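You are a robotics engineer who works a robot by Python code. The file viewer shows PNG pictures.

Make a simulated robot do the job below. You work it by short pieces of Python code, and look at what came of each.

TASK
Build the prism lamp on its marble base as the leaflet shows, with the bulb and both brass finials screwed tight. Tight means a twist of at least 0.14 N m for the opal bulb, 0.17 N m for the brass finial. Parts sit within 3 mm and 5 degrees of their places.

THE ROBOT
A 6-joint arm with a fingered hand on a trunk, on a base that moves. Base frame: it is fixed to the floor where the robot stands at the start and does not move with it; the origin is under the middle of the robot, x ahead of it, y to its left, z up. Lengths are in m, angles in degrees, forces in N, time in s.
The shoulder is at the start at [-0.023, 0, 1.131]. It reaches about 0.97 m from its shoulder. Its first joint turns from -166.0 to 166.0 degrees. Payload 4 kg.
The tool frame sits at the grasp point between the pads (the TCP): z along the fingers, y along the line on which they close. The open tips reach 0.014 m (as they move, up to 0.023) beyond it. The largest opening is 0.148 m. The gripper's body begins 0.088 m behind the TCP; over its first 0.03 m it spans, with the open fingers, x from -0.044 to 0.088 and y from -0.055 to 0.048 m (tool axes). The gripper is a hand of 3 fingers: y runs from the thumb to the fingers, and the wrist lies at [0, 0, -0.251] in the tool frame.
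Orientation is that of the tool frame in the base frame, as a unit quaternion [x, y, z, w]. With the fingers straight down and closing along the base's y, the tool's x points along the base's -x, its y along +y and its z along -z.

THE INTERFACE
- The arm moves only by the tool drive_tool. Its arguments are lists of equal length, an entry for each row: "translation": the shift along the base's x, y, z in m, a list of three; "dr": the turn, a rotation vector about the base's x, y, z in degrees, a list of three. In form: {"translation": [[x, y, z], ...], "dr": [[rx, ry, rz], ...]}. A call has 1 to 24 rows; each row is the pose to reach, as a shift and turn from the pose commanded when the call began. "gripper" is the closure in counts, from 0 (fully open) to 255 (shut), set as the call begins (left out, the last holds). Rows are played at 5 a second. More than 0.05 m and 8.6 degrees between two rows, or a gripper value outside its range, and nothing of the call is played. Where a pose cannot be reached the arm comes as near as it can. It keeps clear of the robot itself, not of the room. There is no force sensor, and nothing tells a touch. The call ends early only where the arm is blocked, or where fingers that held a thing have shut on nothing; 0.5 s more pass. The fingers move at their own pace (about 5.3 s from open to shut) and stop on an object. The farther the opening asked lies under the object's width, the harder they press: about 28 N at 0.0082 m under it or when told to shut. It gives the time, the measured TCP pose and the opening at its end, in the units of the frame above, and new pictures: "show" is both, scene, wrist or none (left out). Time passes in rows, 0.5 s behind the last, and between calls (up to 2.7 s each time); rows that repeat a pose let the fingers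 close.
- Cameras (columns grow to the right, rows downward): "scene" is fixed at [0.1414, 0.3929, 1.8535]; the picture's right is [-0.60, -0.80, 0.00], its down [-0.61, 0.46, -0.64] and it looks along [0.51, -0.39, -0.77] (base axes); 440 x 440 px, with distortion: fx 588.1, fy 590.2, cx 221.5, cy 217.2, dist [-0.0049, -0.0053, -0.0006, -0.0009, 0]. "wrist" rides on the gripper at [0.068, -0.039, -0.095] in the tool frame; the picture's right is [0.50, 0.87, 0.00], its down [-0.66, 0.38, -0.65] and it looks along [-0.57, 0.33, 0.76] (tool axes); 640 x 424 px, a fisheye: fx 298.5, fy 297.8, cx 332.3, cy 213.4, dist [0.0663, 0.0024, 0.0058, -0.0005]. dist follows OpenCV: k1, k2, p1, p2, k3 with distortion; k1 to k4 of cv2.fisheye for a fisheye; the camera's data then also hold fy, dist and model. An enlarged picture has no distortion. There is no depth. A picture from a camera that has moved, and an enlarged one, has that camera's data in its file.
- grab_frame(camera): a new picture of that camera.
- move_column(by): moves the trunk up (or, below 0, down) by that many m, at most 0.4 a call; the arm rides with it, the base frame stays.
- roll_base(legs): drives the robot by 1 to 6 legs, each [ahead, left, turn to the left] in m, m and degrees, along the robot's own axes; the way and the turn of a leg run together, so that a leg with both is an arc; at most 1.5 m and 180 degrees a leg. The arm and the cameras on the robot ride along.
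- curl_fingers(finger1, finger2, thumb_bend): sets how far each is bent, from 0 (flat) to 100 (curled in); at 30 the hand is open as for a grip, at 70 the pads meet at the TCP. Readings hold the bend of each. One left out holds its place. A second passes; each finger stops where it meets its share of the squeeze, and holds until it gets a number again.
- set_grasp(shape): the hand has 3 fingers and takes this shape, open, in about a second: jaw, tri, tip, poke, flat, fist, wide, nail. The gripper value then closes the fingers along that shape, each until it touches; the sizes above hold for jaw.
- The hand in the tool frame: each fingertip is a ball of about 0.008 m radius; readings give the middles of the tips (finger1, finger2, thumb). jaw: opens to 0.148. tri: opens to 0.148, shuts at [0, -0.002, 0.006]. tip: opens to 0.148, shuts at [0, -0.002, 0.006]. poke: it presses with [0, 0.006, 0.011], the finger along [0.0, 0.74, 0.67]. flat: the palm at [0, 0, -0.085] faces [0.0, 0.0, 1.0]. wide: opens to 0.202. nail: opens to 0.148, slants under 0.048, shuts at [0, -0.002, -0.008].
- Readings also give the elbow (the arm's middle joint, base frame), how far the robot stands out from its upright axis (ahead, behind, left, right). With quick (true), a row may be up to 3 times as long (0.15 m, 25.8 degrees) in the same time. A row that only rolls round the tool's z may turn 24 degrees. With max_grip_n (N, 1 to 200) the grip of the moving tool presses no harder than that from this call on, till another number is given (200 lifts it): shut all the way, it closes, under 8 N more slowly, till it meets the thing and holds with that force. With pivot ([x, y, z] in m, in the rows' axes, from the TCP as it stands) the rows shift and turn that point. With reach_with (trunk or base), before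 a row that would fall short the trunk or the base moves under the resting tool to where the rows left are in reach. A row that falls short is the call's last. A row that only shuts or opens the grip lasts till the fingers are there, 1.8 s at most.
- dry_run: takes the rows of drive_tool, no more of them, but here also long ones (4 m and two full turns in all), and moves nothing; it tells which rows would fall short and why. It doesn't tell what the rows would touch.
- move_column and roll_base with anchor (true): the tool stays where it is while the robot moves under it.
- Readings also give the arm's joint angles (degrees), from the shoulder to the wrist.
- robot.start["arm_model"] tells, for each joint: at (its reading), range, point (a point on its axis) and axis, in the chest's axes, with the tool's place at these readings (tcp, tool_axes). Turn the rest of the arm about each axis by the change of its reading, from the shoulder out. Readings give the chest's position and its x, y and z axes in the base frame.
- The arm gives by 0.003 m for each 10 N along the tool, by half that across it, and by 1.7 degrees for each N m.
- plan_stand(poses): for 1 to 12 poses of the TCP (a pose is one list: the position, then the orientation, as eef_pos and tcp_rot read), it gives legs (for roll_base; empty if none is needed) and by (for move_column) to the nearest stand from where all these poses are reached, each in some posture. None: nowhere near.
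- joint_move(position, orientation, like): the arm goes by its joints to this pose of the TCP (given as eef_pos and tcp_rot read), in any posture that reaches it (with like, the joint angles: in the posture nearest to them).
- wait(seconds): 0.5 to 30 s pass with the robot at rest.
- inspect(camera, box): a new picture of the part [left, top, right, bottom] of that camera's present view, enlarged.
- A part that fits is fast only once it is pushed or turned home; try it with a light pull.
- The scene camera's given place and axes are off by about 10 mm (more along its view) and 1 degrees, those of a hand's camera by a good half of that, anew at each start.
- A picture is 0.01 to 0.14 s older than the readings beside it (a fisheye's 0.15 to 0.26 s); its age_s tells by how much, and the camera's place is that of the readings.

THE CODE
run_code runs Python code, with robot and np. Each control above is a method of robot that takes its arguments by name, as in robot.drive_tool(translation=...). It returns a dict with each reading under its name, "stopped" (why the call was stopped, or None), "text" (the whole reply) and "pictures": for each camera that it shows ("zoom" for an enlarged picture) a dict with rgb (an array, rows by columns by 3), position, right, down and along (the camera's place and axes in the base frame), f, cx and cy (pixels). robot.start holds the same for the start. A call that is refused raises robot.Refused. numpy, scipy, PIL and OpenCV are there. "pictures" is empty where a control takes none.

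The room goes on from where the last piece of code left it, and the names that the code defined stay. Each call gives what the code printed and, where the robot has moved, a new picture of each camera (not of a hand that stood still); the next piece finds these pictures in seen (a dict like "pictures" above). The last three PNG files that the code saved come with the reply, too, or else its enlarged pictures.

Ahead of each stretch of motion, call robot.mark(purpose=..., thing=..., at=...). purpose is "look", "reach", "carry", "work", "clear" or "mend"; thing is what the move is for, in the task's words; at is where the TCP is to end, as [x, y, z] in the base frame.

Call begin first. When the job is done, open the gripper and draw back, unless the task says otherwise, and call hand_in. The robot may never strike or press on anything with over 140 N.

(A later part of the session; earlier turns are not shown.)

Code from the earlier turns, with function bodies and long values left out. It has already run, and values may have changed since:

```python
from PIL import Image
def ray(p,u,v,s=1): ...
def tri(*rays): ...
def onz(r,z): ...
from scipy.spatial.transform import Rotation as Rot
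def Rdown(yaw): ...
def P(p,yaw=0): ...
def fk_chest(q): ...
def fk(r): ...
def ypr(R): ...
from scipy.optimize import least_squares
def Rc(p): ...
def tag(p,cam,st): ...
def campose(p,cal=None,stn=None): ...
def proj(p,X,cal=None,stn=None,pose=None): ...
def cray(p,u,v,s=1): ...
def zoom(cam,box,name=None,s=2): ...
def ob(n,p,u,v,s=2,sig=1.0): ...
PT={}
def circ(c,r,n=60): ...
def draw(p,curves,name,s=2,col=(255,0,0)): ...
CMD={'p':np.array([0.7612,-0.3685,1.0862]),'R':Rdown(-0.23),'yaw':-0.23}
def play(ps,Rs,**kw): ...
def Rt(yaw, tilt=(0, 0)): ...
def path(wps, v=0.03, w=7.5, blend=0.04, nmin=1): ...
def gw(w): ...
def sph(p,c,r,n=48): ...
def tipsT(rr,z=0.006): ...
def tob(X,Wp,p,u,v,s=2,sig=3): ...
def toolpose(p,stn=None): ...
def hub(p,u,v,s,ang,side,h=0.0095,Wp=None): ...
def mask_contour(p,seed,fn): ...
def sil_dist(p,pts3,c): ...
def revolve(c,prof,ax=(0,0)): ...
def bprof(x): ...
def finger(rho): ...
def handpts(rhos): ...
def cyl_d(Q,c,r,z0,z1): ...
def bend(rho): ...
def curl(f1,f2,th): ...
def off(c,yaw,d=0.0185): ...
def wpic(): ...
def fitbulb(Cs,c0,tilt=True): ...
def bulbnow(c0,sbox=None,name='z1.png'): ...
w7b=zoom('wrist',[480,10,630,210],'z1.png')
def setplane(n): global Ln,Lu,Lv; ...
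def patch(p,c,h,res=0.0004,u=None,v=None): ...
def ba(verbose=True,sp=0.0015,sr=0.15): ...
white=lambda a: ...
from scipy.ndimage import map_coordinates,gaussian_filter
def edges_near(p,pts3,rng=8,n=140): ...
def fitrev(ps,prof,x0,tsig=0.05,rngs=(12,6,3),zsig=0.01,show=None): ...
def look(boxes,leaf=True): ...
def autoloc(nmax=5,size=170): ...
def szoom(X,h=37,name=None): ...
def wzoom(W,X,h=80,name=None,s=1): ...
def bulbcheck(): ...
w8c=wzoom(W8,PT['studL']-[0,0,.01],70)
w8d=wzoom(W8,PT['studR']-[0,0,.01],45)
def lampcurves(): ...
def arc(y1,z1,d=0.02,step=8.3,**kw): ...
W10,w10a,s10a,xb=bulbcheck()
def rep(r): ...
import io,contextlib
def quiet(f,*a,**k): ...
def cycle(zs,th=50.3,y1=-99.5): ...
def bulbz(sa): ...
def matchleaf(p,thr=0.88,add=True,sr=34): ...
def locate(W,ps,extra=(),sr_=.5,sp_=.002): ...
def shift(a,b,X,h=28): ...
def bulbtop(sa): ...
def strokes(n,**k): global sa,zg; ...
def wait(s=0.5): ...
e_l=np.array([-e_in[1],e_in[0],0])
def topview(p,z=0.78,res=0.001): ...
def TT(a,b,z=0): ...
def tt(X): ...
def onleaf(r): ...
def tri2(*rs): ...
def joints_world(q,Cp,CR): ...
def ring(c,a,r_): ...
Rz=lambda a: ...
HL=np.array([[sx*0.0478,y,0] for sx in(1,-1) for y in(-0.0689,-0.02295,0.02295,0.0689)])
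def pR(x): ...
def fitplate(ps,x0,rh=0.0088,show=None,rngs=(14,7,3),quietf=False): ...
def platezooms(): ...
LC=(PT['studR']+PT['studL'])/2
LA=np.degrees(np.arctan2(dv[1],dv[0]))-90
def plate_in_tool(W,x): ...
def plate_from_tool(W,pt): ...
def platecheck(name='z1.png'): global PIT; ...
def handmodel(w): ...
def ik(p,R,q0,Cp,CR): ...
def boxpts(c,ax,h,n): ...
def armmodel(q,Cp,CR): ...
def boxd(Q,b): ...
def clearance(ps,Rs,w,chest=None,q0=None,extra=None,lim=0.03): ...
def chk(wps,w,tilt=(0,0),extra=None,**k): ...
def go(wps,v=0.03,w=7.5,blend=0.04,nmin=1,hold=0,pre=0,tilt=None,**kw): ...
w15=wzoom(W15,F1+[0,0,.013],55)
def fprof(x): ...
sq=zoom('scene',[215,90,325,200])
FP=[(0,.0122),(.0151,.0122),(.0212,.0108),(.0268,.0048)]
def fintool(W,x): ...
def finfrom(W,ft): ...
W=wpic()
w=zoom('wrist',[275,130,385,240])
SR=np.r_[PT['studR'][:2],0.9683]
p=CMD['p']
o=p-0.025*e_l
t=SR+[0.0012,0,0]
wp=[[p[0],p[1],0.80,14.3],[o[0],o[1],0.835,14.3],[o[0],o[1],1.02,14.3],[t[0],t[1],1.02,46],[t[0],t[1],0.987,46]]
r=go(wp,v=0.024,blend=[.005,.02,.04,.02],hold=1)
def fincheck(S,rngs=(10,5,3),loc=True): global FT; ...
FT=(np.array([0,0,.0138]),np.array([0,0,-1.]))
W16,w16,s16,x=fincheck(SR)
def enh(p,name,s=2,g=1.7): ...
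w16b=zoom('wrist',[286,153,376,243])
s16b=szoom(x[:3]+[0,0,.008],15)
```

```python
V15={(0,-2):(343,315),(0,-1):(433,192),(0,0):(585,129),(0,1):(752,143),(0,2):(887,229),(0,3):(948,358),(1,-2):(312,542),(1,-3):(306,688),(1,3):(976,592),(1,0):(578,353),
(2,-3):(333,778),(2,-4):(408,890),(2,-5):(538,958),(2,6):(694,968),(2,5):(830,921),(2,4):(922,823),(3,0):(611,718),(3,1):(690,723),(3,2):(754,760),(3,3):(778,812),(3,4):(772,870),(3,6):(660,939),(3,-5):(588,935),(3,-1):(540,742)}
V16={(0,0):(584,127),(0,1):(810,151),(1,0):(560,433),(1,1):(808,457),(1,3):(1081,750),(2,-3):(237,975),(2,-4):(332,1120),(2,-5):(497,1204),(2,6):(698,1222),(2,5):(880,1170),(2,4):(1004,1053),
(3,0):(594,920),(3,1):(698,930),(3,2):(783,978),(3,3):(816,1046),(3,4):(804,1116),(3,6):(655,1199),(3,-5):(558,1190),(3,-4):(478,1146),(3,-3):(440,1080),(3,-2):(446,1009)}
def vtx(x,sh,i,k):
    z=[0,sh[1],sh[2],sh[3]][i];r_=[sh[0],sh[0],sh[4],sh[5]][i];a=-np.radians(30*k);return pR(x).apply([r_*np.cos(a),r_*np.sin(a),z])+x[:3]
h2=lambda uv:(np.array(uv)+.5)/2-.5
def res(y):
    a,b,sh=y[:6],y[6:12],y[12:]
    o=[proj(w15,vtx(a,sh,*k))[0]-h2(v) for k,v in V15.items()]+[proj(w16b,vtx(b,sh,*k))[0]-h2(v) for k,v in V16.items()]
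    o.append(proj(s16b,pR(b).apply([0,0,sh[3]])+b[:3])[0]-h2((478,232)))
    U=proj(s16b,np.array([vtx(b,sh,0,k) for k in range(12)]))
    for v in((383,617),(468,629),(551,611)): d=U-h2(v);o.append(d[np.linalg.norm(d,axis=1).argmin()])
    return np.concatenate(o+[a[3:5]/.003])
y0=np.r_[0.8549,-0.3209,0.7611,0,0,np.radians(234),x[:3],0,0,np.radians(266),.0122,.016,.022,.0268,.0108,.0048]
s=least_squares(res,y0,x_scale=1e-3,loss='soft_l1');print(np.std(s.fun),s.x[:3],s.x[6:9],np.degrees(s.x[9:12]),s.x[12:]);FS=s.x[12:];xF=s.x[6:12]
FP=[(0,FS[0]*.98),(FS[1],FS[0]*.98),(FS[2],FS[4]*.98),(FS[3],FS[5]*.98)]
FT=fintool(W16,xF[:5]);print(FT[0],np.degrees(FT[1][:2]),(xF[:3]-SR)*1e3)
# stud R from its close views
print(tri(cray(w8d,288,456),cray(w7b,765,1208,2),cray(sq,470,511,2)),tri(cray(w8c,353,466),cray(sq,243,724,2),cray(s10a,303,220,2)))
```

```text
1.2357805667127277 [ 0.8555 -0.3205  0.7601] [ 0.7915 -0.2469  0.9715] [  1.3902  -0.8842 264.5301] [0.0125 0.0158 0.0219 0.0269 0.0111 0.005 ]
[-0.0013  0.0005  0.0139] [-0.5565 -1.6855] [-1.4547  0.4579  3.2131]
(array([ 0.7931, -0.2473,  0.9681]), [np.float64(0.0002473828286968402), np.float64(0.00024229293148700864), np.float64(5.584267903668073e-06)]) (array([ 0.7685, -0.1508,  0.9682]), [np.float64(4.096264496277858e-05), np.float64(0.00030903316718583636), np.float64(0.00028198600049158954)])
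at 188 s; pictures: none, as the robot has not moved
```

```python
SR=np.array([0.7930,-0.2473,0.9682]);SL=np.array([0.7685,-0.1509,0.9682])
def fitfin(ps,x0,rngs=(10,5,3),show=None,pri=(.003,.003,.003,.04,.04,.2)):
    # polygon edges of the finial that face the camera
    x=np.array(x0,float)
    for rg in rngs:
        M=[]
        for p in ps:
            if 'sm' not in p: p['sm']=gaussian_filter(p['rgb'].astype(float),(.8,.8,0))
            o=campose(p)[1];ca=np.arctan2(*(o-x[:3])[1::-1]);A=[];B=[];z=np.zeros(6)
            for i in range(4):
                for k in range(12):
                    d=abs((np.degrees(x[5]-ca)-30*k-15+180)%360-180)
                    if (i==0 and d<32) or (i==1 and d<50) or (i==2 and 105<d and (d<150 or p['cam']=='w')) or (i==3 and (d<150 or p['cam']=='w')):
                        a,b=vtx(z,FS,i,k),vtx(z,FS,i,k+1)
                        for t in((.2,.4,.6,.8) if i<3 else(.3,.7)): A.append(a+(b-a)*t);B.append(a+(b-a)*(t+.01))
            A=np.array(A);q=proj(p,pR(x).apply(A)+x[:3]);tg=proj(p,pR(x).apply(B)+x[:3])-q;tg/=np.linalg.norm(tg,axis=1)[:,None];nn=np.c_[tg[:,1],-tg[:,0]]
            g_=rg if p['cam']=='w' else max(2,rg/2.5);k=np.arange(-g_,g_+.01,.25);Q=q[:,None]+k[None,:,None]*nn[:,None]
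            I=np.stack([map_coordinates(p['sm'][...,c],[Q[...,1],Q[...,0]],order=1,mode='nearest') for c in range(3)],-1);g=np.linalg.norm(I[:,4:]-I[:,:-4],axis=2);i=g.argmax(1);ok=(g.max(1)>4)&(i>0)&(i<g.shape[1]-1)
            M.append((p,A[ok],(q+k[2:-2][i][:,None]*nn)[ok],nn[ok],1 if p['cam']=='w' else 1.5))
        s=least_squares(lambda y:np.concatenate([w_*((proj(p,pR(y).apply(A)+y[:3])-e)*nn).sum(1) for p,A,e,nn,w_ in M]+[(y-x0)/pri]),x,x_scale=1e-3,loss='cauchy',f_scale=max(.8,rg/4));x=s.x
    print('finial',x[:3],np.degrees(x[3:]),'med',round(np.median(np.abs(s.fun)),2))
    if show:
        for p,nm in zip(ps,show):
            if nm: draw(p,[np.array([vtx(x,FS,i,k) for k in range(13)]) for i in range(4)],nm,1 if p['cam']=='w' else 2)
    return x
FT=plate_in_tool(W16,xF)
def fincheck(S,rngs=(24,12,6,3)):
    global FT
    W=autoloc()[0];w=zoom('wrist',[275,135,390,250]);x0=plate_from_tool(W,FT);s=szoom(S+[0,0,.01])
    x=fitfin([w],x0,rngs);x=fitfin([w,s],x,(6,4,3),show=['z1.png','z2.png']);FT=plate_in_tool(W,x);print('in tool',FT[0],np.degrees(FT[1][:2,2]),'bottom-stud mm',np.round((x[:3]-S)*1e3,2));return W,w,s,x
fitfin([w16,s16],xF)
p=CMD['p']+[0.0013,-0.0002,0];R=Rt(46,(-1.3,.8))
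r=play([p-[0,0,z] for z in(.001,.002,.004,.006,.007,.007)],[R]*6)
W17,w17,s17,x=fincheck(SR)
```

```text
finial [ 0.7916 -0.2469  0.9716] [  1.1241  -0.8603 264.3381] med 0.54
st 120 cmd [ 0.7954 -0.2475  0.98  ] [46.  -1.3  0.8]
  t 188.9  pos [0.7958, -0.2488, 0.9815] ypr [46.06 -1.34  0.8 ] fk [46.02 -1.43  0.73] w 0.0207 J7 -141.4 bend [66.0, 66.0, 65.0]
  EXTRA ["joints allow a turn about the tool's z of: [310.0, -30.0]"]
cam-tool [ 0.7949 -0.2478  0.9805] [45.97 -1.44  0.75]
located 28 / 28 rms 0.46 [ 0.7935 -0.2484  0.9817] [45.94 -1.47  0.79] -cmd [-1.9  -0.86  1.66] [-0.06 -0.17 -0.01]
finial [ 0.7945 -0.2476  0.9684] [  0.8208  -0.3714 -95.4962] med 0.22
finial [ 0.7945 -0.2476  0.9685] [  0.8796  -0.4003 -95.423 ] med 0.35
in tool [-0.0011  0.0002  0.0132] [-0.7797 -2.5129] bottom-stud mm [ 1.5  -0.34  0.28]
at 189 s; pictures: scene, wrist, z1.png, z2.png
```

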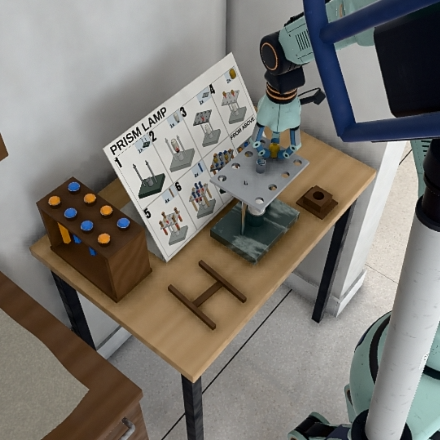

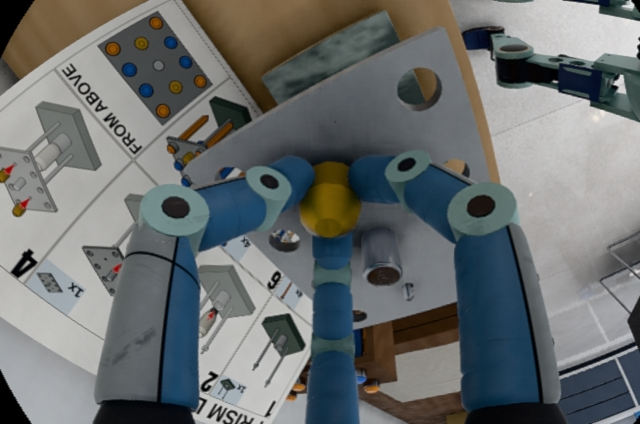

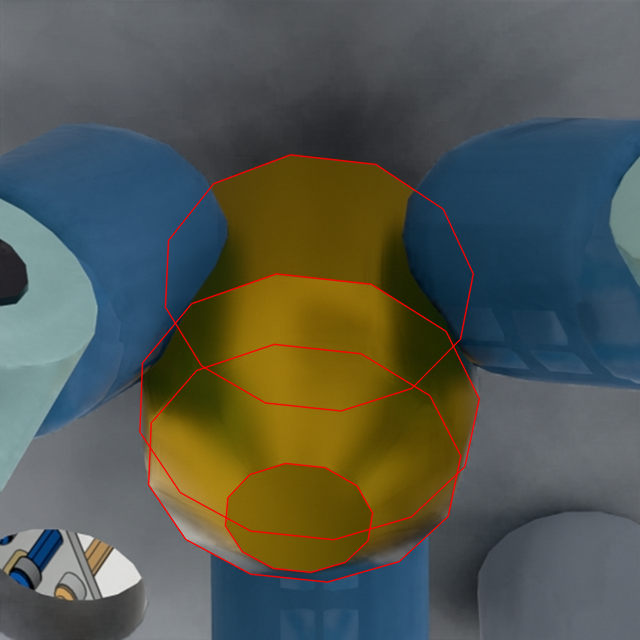

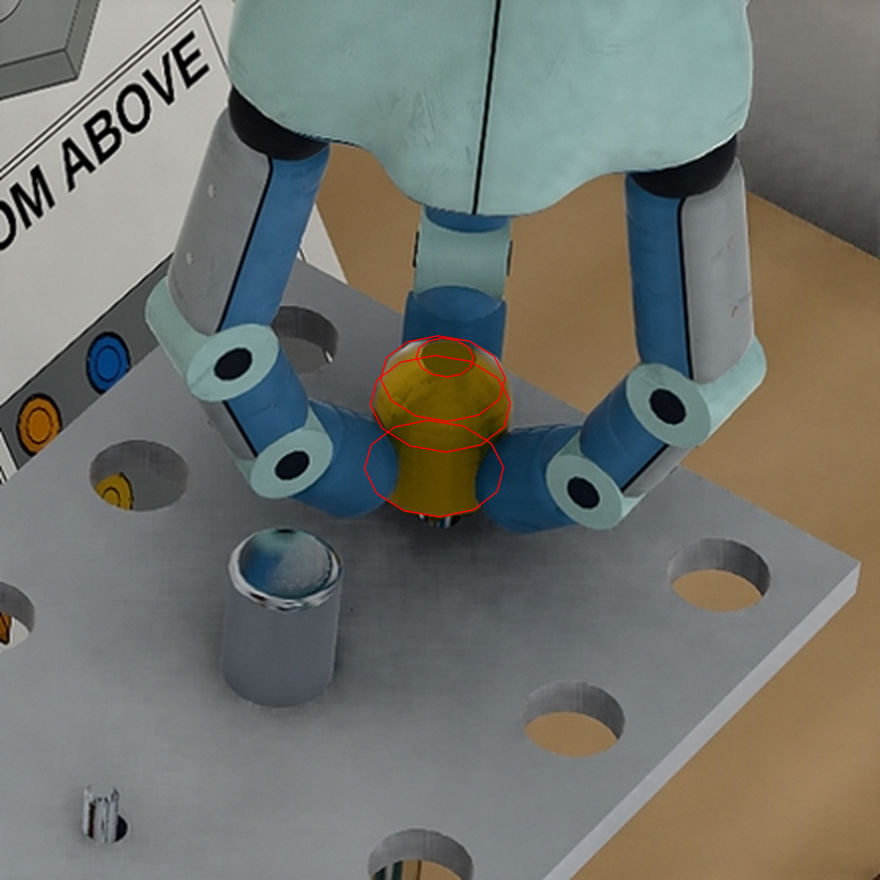

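```python
p=CMD['p'].copy();R=CMD['R']
r=play([p+d for d in([-.0005,.0001,.001],[-.0012,.0003,.001],[-.0017,.0004,.0005],[-.0017,.0004,0],[-.0017,.0004,0])],[R]*5)
W17,w17,s17,x=fincheck(SR)
```

```text
st 121 cmd [ 0.7937 -0.2471  0.98  ] [46.  -1.3  0.8]
  t 190.4  pos [0.7933, -0.2484, 0.9796] ypr [45.91 -1.29  0.7 ] fk [45.91 -1.2   0.7 ] w 0.0207 J7 -141.3 bend [66.0, 66.0, 65.0]
  EXTRA ["joints allow a turn about the tool's z of: [310.0, -30.0]"]
cam-tool [ 0.7926 -0.2468  0.9778] [45.97 -1.33  0.75]
located 30 / 30 rms 0.57 [ 0.7922 -0.248   0.9799] [45.92 -1.4   0.79] -cmd [-1.58 -0.9  -0.09] [-0.08 -0.1  -0.01]
finial [ 0.7933 -0.2474  0.9663] [  0.2337  -0.2982 -95.4111] med 0.24
finial [ 0.7933 -0.2474  0.9663] [  0.2112  -0.2679 -95.254 ] med 0.29
in tool [-0.0011 -0.      0.0137] [-0.3639 -1.8967] bottom-stud mm [ 0.32 -0.1  -1.94]
at 190 s; pictures: scene, wrist, z1.png, z2.png
```

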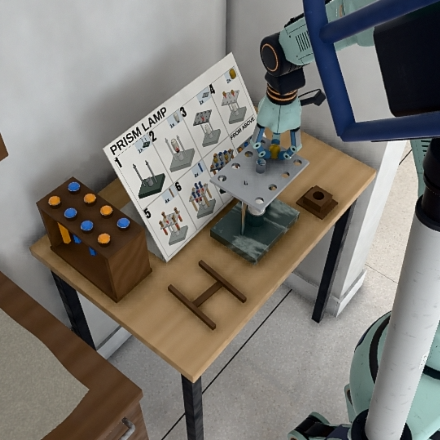

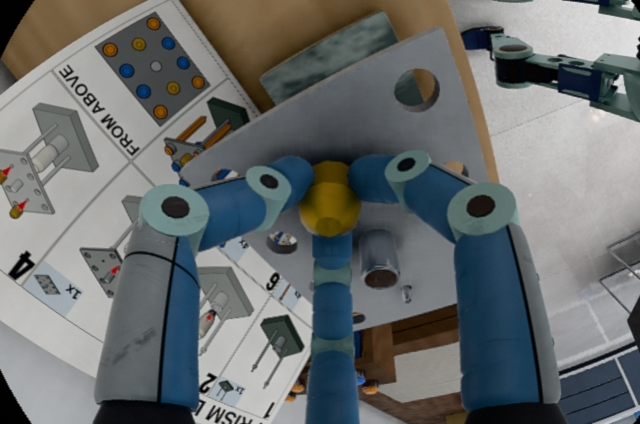

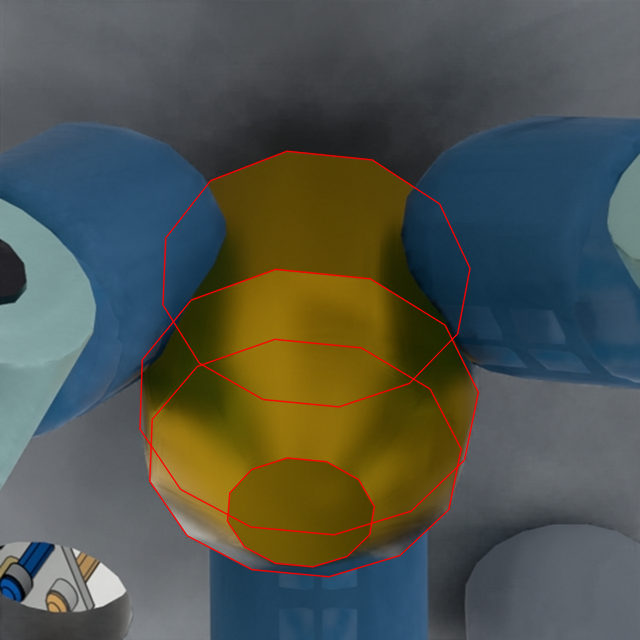

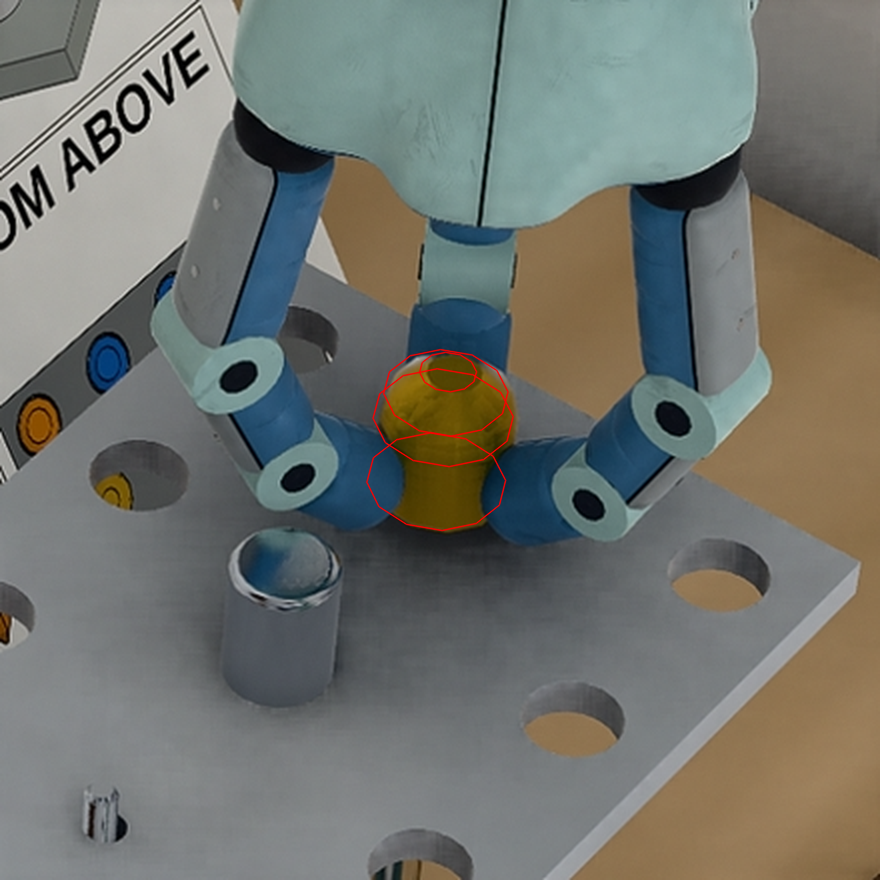

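```python
def turn_about(C,angs,dzs,**kw):
    p=CMD['p'].copy();R=CMD['R'];C=np.r_[C[:2],p[2]]
    r=play([C+Rz(a).apply(p-C)+[0,0,dz] for a,dz in zip(angs,dzs)],[Rz(a)*R for a in angs],**kw);CMD['yaw']+=angs[-1];return r
robot.mark(purpose='work',thing='brass finial',at=[SR[0],SR[1],0.977])
C=CMD['p']+[0.0009,0.0006,0]
r=turn_about(C,[0,0,-6,-14,-22,-30,-38,-46,-54,-61,-64,-64],[-.0015,-.003]+[-.0035]*10)
W17,w17,s17,x=fincheck(SR)
```

```text
st 122 cmd [ 0.7937 -0.246   0.9765] [-18.     0.15   1.52]
  t 193.0  pos [0.7944, -0.246, 0.9763] ypr [-17.83   0.27   1.7 ] fk [-17.92   0.27   1.68] w 0.0206 J7 -75.5 bend [66.0, 66.0, 65.0]
  EXTRA ["joints allow a turn about the tool's z of: [240.0, -90.0]"]
cam-tool [ 0.7942 -0.2452  0.9751] [-17.83   0.25   1.71]
located 16 / 16 rms 0.61 [ 0.7923 -0.2461  0.9758] [-16.48   0.19   1.76] -cmd [-1.37 -0.09 -0.66] [1.52 0.04 0.24]
finial [ 0.793  -0.2474  0.962 ] [   0.1758   -0.1063 -156.6376] med 0.21
finial [ 0.793  -0.2474  0.962 ] [   0.1915   -0.1032 -156.7816] med 0.19
in tool [-0.001  -0.0007  0.0139] [-0.5299 -1.7834] bottom-stud mm [ 0.02 -0.14 -6.22]
at 193 s; pictures: scene, wrist, z1.png, z2.png
```

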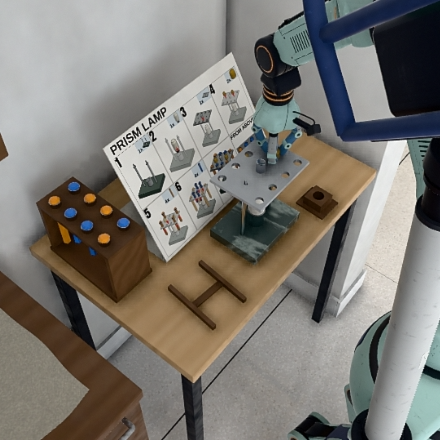

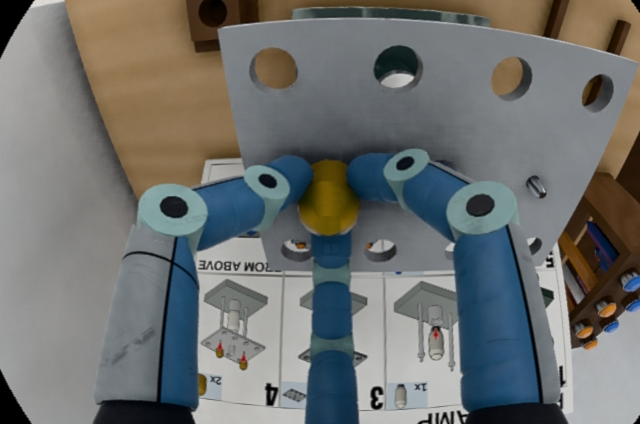

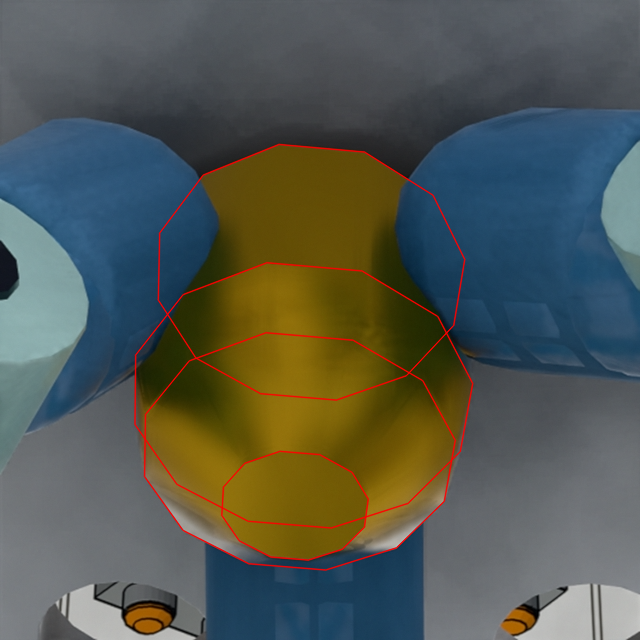

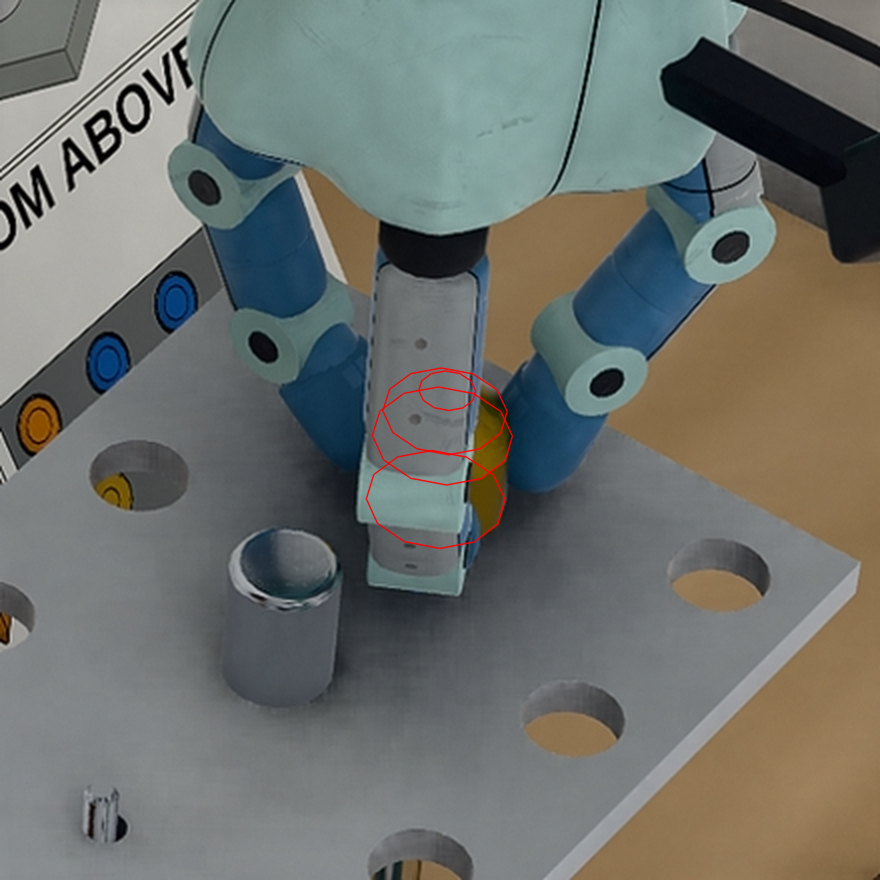

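```python
def roll(y1,step=21,dz=0,pre=(),post=(),**kw):
    y0=CMD['yaw'];p0=np.array(pre[-1]) if len(pre) else CMD['p'].copy();n=int(np.ceil(abs(y1-y0)/step))+1
    wt=np.r_[.5,np.ones(n-2),.5];f=np.cumsum(wt)/wt.sum()
    ps=list(pre)+[p0+[0,0,dz*t] for t in f]+list(post);Rs=[Rdown(y0)]*len(pre)+[Rdown(y0+(y1-y0)*t) for t in f]+[Rdown(y1)]*len(post)
    r=play(ps,Rs,**kw);CMD['yaw']=y1
    if r['stopped']: raise RuntimeError(r['text'])
    return r
c=np.r_[SR[:2]+[0.0015,0.0004],0.983]
r=play([CMD['p'],(CMD['p']+c)/2,c,c],[CMD['R'],Rt(-18,(0,.7)),Rdown(-18),Rdown(-18)],gripper=gw(0.032))
FT=(np.array([0,0,.0205]),FT[1]);W,w,s_,x=fincheck(SR)
r=roll(-252,pre=[c],post=[c-[0,0,.0008]],dz=-.0008,gripper=255,max_grip_n=20);print(r['fingertips'])
W,w,s_,x=fincheck(SR)
```

```text
st 123 cmd [ 0.7945 -0.2469  0.983 ] [-18.   0.   0.]
  t 194.8  pos [0.795, -0.2481, 0.9826] ypr [-17.83   0.11  -0.02] fk [-17.78   0.13   0.07] w 0.0322 J7 -78.2 bend [62.0, 62.0, 61.0]
  EXTRA ["joints allow a turn about the tool's z of: [250.0, -90.0]"]
cam-tool [ 0.7946 -0.2473  0.9815] [-17.81   0.12   0.08]
located 15 / 15 rms 0.28 [ 0.7926 -0.2471  0.9832] [-17.79   0.07   0.15] -cmd [-1.92 -0.2   0.19] [0.21 0.07 0.15]
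finial [ 0.793  -0.2476  0.9622] [   0.2076   -0.0572 -157.8667] med 0.2
finial [ 0.793  -0.2476  0.9622] [   0.2374   -0.0685 -158.2347] med 0.23
in tool [-0.0006 -0.0003  0.021 ] [-0.2237 -0.1609] bottom-stud mm [-0.01 -0.33 -6.05]
st 124 cmd [ 0.7945 -0.2469  0.9822] [108.   0.   0.]
  t 199.3  pos [0.7936, -0.2474, 0.9813] ypr [108.14   0.19  -0.13] fk [108.25   0.24   0.01] w 0.02 J7 155.6 bend [65.0, 66.0, 65.0]
  EXTRA ["joints allow a turn about the tool's z of: [10.0, -320.0]"]
[[0.015, 0.0087, 0.005], [-0.0139, 0.0082, 0.0054], [0.0007, -0.0173, 0.006]]
cam-tool [ 0.7912 -0.246   0.9798] [108.16   0.16   0.02]
located 50 / 50 rms 0.44 [ 0.7925 -0.2479  0.9805] [108.12   0.05  -0.11] -cmd [-1.96 -0.97 -1.65] [ 0.12  0.05 -0.11]
finial [ 0.7928 -0.2475  0.9615] [ -0.2932   0.2023 -32.3776] med 0.24
finial [ 0.7928 -0.2474  0.9615] [ -0.3223   0.2526 -32.5464] med 0.21
in tool [-0.0003 -0.0004  0.0191] [-0.4633  0.2451] bottom-stud mm [-0.19 -0.15 -6.75]
at 199 s; pictures: scene, wrist, z1.png, z2.png
```

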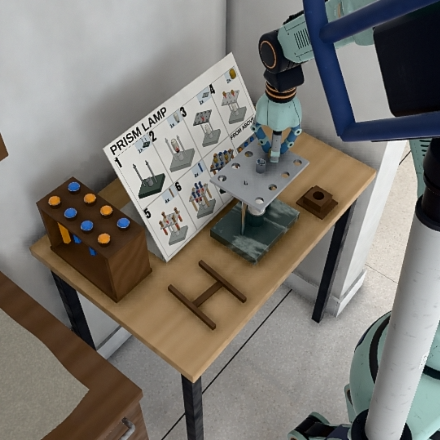

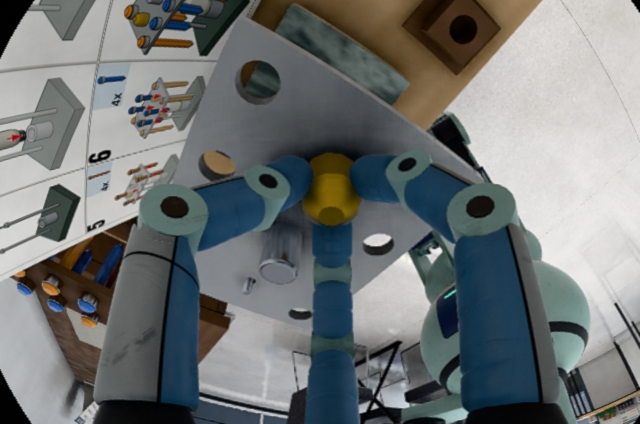

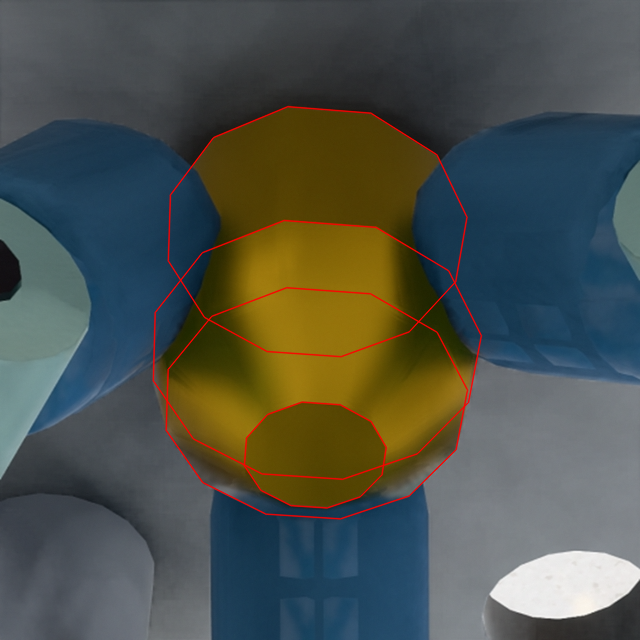

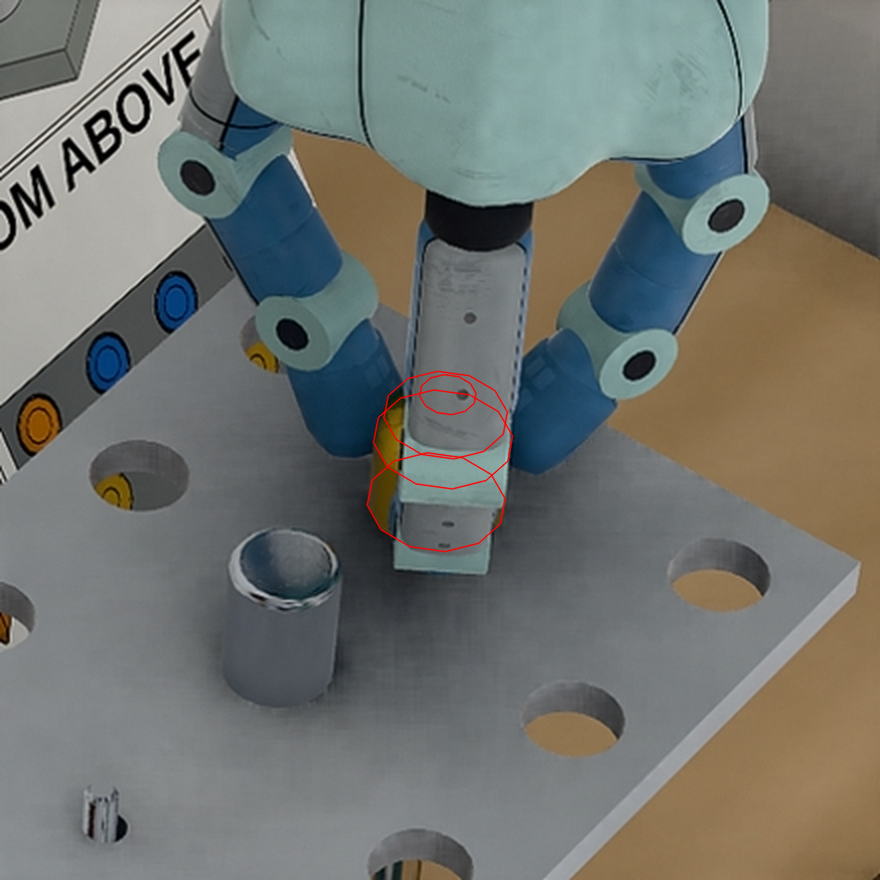

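```python
def fincheck2(S,xprev):
    # finial on its stud: upright, search the facet phase
    global FT
    W=autoloc()[0];w=zoom('wrist',[275,125,390,240]);s=szoom(S+[0,0,.01]);best=None
    if 'sm' not in w: w['sm']=gaussian_filter(w['rgb'].astype(float),(.8,.8,0))
    G=gaussian_filter(np.hypot(*[np.linalg.norm(np.gradient(w['sm'],axis=a),axis=2) for a in(0,1)]),1.0)
    for ph in (0,6,12,18,24):
        x0=np.r_[xprev[:3],0,0,np.radians(ph)]
        with contextlib.redirect_stdout(io.StringIO()): x=fitfin([w],x0,(14,8,5,3,3))
        ring_=lambda i:np.vstack([np.linspace(vtx(x,FS,i,k),vtx(x,FS,i,k+1),12) for k in range(12)])
        uv=proj(w,np.vstack([ring_(i) for i in range(4)]));sc=np.minimum(map_coordinates(G,[uv[:,1],uv[:,0]],order=1),15).mean()
        if best is None or sc>best[0]: best=(sc,x)
    x=fitfin([w,s],best[1],(3,3),show=['z1.png','z2.png']);FT=plate_in_tool(W,x);print('   in tool',FT[0],'gap to plate mm',round((x[2]-.959)*1e3,2),'phase',round(np.degrees(x[5])%30,1));return W,x
def fstroke(c,ya,yb,zc,grip=20):
    up=np.r_[c[:2],0.9885];dn=np.r_[c[:2],zc]
    quiet(roll,ya,step=23,pre=[CMD['p'].copy(),up],post=[dn],gripper=gw(0.032))
    return roll(yb,pre=[dn],post=[dn-[0,0,.0008]],dz=-.0008,gripper=255,max_grip_n=grip)
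c=np.r_[SR[:2]+[0.0019,0.0005],0.983]
for i in range(2):
    r=fstroke(c,48,-252,0.9835);W,x=fincheck2(SR,x-[0,0,.0008,0,0,0])
    if x[2]<0.9594: break
```

```text
st 126 cmd [ 0.7949 -0.2468  0.9827] [108.   0.   0.]
  t 208.6  pos [0.7946, -0.2466, 0.9813] ypr [107.98  -0.04  -0.25] fk [107.84   0.09  -0.39] w 0.0212 J7 155.4 bend [65.0, 65.0, 65.0]
  EXTRA ["joints allow a turn about the tool's z of: [10.0, -320.0]"]
cam-tool [ 0.7928 -0.2467  0.9797] [107.95   0.11  -0.31]
located 41 / 41 rms 0.48 [ 0.7942 -0.2478  0.9804] [107.93  -0.08  -0.48] -cmd [-0.66 -0.97 -2.32] [-0.07 -0.08 -0.48]
finial [ 0.7928 -0.2474  0.9606] [-0.3035  0.1613 -3.7875] med 0.27
   in tool [-0.0007  0.0013  0.0198] gap to plate mm 1.57 phase 26.2
st 128 cmd [ 0.7949 -0.2468  0.9827] [108.   0.   0.]
  t 218.4  pos [0.7936, -0.2477, 0.982] ypr [107.73   0.09  -0.07] fk [107.72  -0.11  -0.09] w 0.0189 J7 155.9 bend [66.0, 66.0, 65.0]
  EXTRA ["joints allow a turn about the tool's z of: [10.0, -320.0]"]
cam-tool [ 0.7923 -0.2465  0.9821] [107.75  -0.11  -0.09]
located 42 / 42 rms 0.82 [ 0.7927 -0.2485  0.983 ] [110.86  -0.11  -0.19] -cmd [-2.19 -1.67  0.31] [ 2.86 -0.11 -0.19]
finial [ 0.7928 -0.2475  0.9598] [-0.3186  0.235  -2.7896] med 0.27
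   in tool [-0.0008 -0.0004  0.0232] gap to plate mm 0.84 phase 27.2
at 218 s; pictures: scene, wrist, z1.png, z2.png
```

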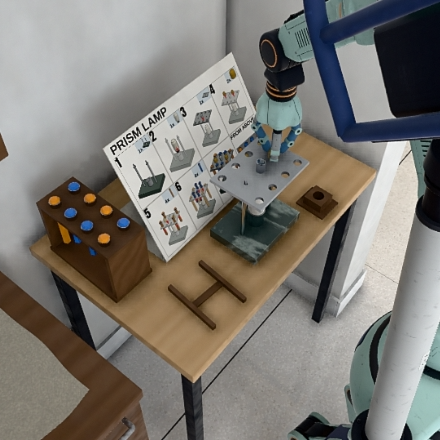

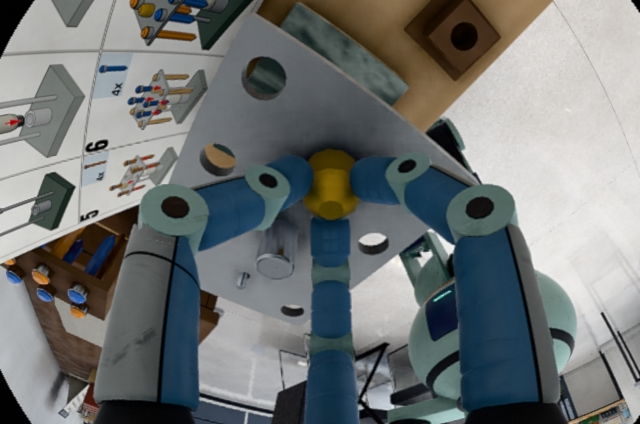

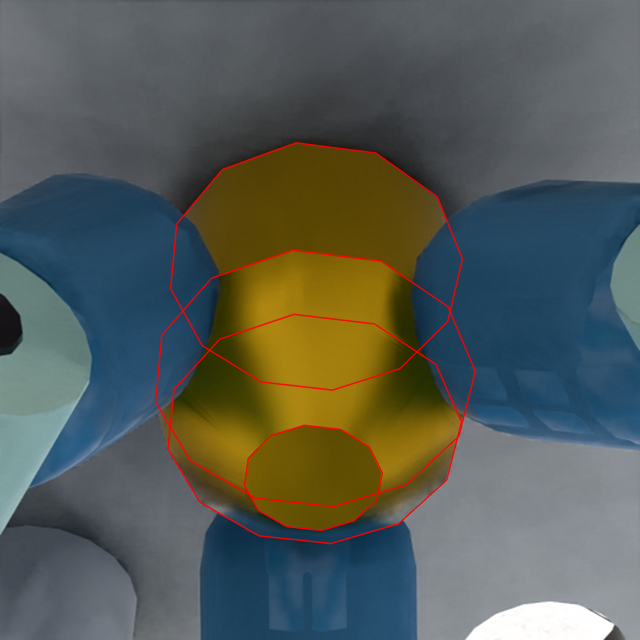

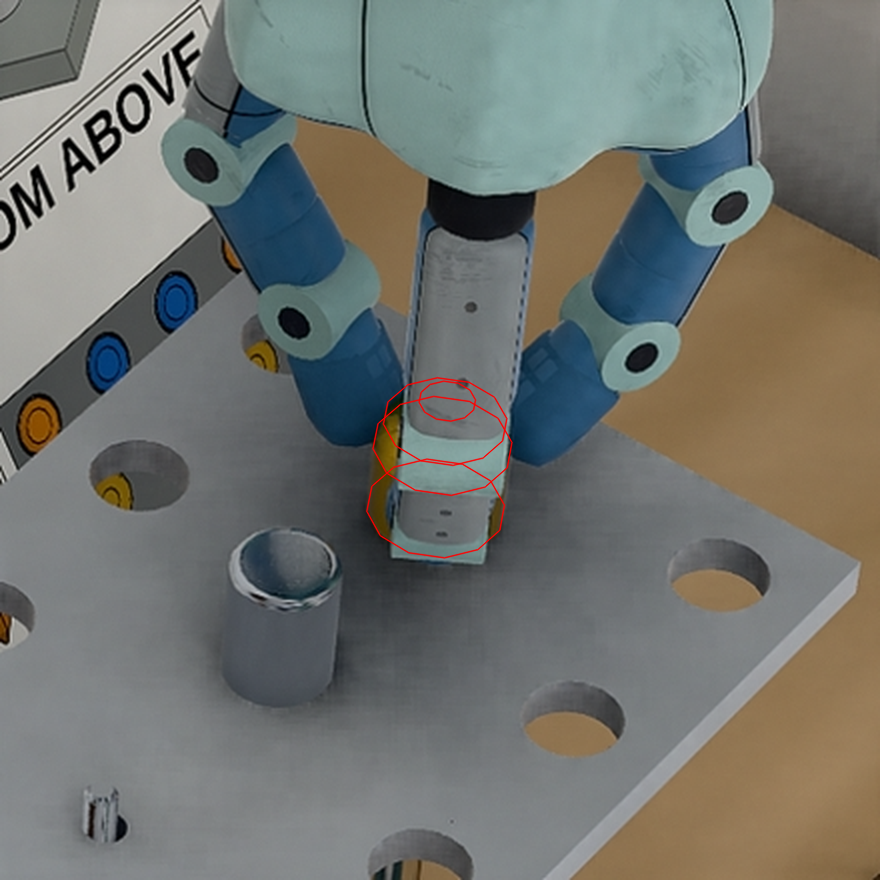

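```python
r=fstroke(c,48,-192,0.982);print(r['fingertips']);W,x=fincheck2(SR,x-[0,0,.0006,0,0,0])
```

```text
st 130 cmd [ 0.7949 -0.2468  0.9812] [168.   0.   0.]
  t 227.3  pos [0.7941, -0.2477, 0.9782] ypr [167.6    0.23  -0.02] fk [167.45   0.2    0.01] w 0.0204 J7 96.4 bend [65.0, 66.0, 65.0]
  EXTRA ["joints allow a turn about the tool's z of: [70.0, -260.0]"]
[[0.0142, 0.0097, 0.0052], [-0.0156, 0.0081, 0.0056], [0.0, -0.0174, 0.0054]]
cam-tool [ 0.7922 -0.2473  0.9785] [167.56   0.17   0.01]
few matches 0
finial [ 0.7921 -0.2478  0.9588] [-0.3631  0.211  23.6942] med 0.28
   in tool [0.0001 0.0004 0.0197] gap to plate mm -0.17 phase 23.7
at 227 s; pictures: scene, wrist, z1.png, z2.png
```

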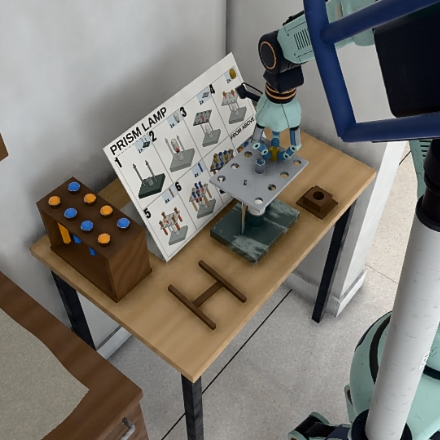

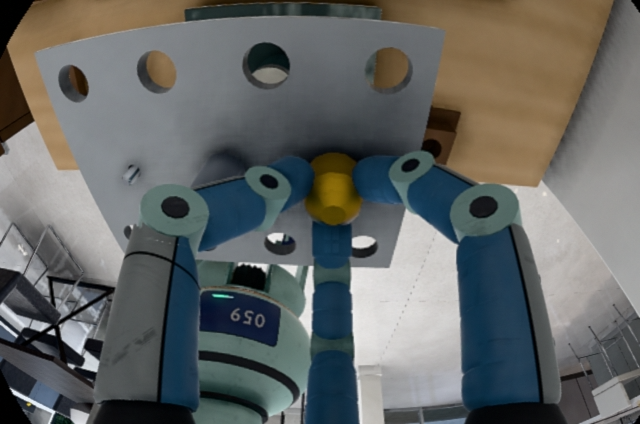

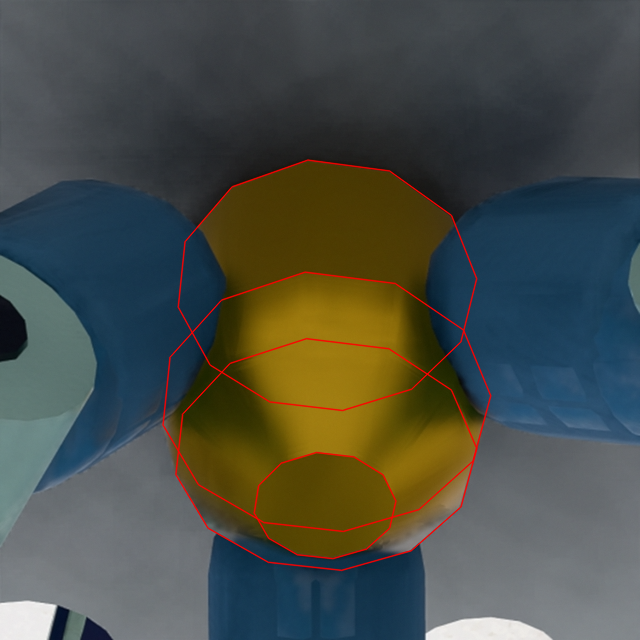

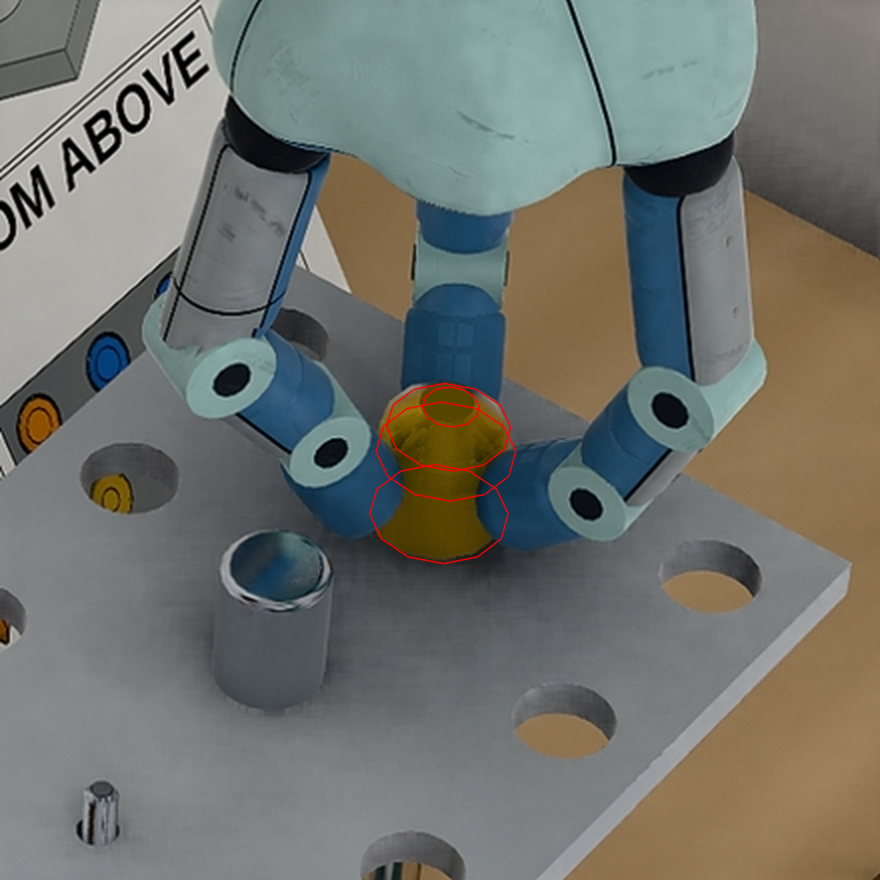

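```python
PLX=np.r_[LC[:2],.959,0,0,np.radians(LA)]
def plateyaw(nz=4):
    W=wpic();H=pR(PLX).apply(HL)+PLX[:3];uv=proj(W,H);vis=[i for i in range(8) if 25<uv[i,0]<615 and 25<uv[i,1]<150]
    ps=[wzoom(W,H[i],50) for i in vis[:nz]];x=fitplate(ps,PLX,rh=.00905,rngs=(60,30,12,6,3))
    pt=plate_in_tool(W,x);Rw=pR(PLX).as_matrix()@pt[1].T;y=ypr(Rot.from_matrix(Rw));print('   tool by plate',PLX[:3]-Rw@pt[0],y,len(vis));return y[0]
def slowturn(d,**kw):
    y0=CMD['yaw'];ys=y0-d*np.array([.12,.28,.44,.6,.76,.9,.98,1,1]);p=CMD['p'].copy()
    r=play([p]*len(ys),[Rdown(y) for y in ys],**kw);CMD['yaw']=ys[-1];print(r['fingertips']);return r
r=slowturn(30,gripper=255,max_grip_n=28)
y_l=plateyaw();W,x=fincheck2(SR,x)
```

```text
st 131 cmd [ 0.7949 -0.2468  0.9812] [138.   0.   0.]
  t 229.2  pos [0.7944, -0.2472, 0.9777] ypr [137.8   -0.02   0.26] fk [137.95   0.05   0.22] w 0.0206 J7 126.3 bend [65.0, 66.0, 65.0]
  EXTRA ["joints allow a turn about the tool's z of: [40.0, -290.0]"]
[[0.015, 0.0085, 0.0045], [-0.0136, 0.0083, 0.005], [0.0001, -0.0165, 0.0053]]
cam-tool [ 0.7926 -0.2466  0.9775] [137.85   0.04   0.2 ]
plate [ 0.7806 -0.1979  0.957 ] lean/yaw [ 0.0404  0.5121 13.9244] dr 0.07 n 65 med 0.36
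   tool by plate [ 0.793  -0.2479  0.9791] [138.24   0.01  -0.31] 2
cam-tool [ 0.7926 -0.2466  0.9775] [137.85   0.04   0.2 ]
located 18 / 18 rms 0.42 [ 0.7931 -0.247   0.9789] [138.34   0.19  -0.1 ] -cmd [-1.77 -0.24 -2.3 ] [ 0.34  0.19 -0.1 ]
finial [ 0.7928 -0.2474  0.9594] [-0.3002  0.0407 -5.6097] med 0.24
   in tool [0.0001 0.0005 0.0195] gap to plate mm 0.42 phase 24.4
at 229 s; pictures: scene, wrist, z1.png, z2.png
```

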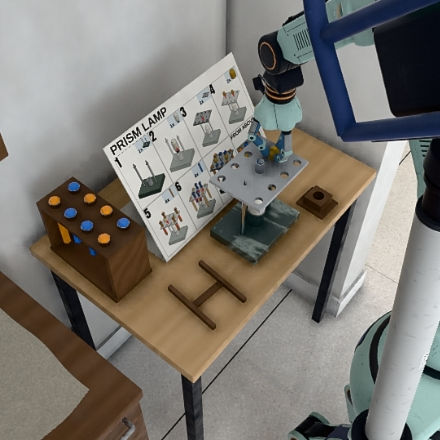

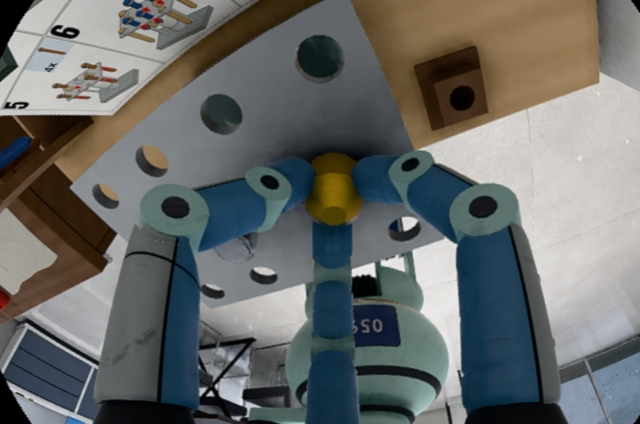

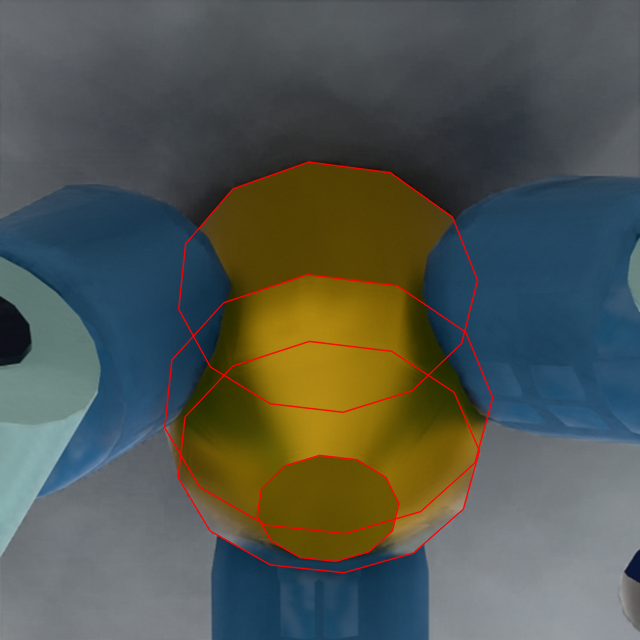

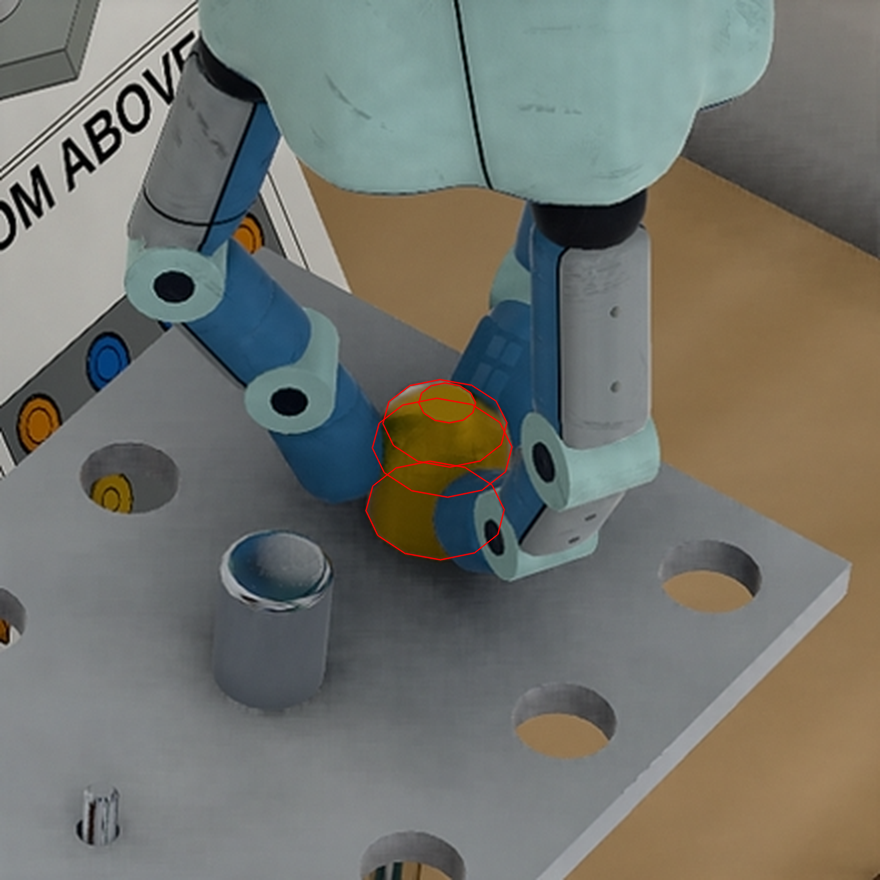

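```python
r=slowturn(35)
W,x=fincheck2(SR,x)
```

```text
st 132 cmd [ 0.7949 -0.2468  0.9812] [103.   0.   0.]
  t 231.1  pos [0.7945, -0.2485, 0.9785] ypr [103.07   0.41  -0.03] fk [103.05   0.34   0.02] w 0.0206 J7 160.8 bend [65.0, 66.0, 65.0]
  EXTRA ["joints allow a turn about the tool's z of: [10.0, -330.0]"]
[[0.015, 0.0085, 0.0045], [-0.0136, 0.0083, 0.005], [0.0001, -0.0165, 0.0053]]
cam-tool [ 0.794  -0.2455  0.9774] [103.02   0.32   0.11]
located 47 / 47 rms 0.54 [ 0.793  -0.2474  0.9783] [103.55   0.2   -0.05] -cmd [-1.91 -0.63 -2.92] [ 0.55  0.2  -0.05]
finial [ 0.7928 -0.2474  0.9591] [-0.1777  0.2236 19.3146] med 0.3
   in tool [-0.      0.0001  0.0192] gap to plate mm 0.08 phase 19.3
at 231 s; pictures: scene, wrist, z1.png, z2.png
```

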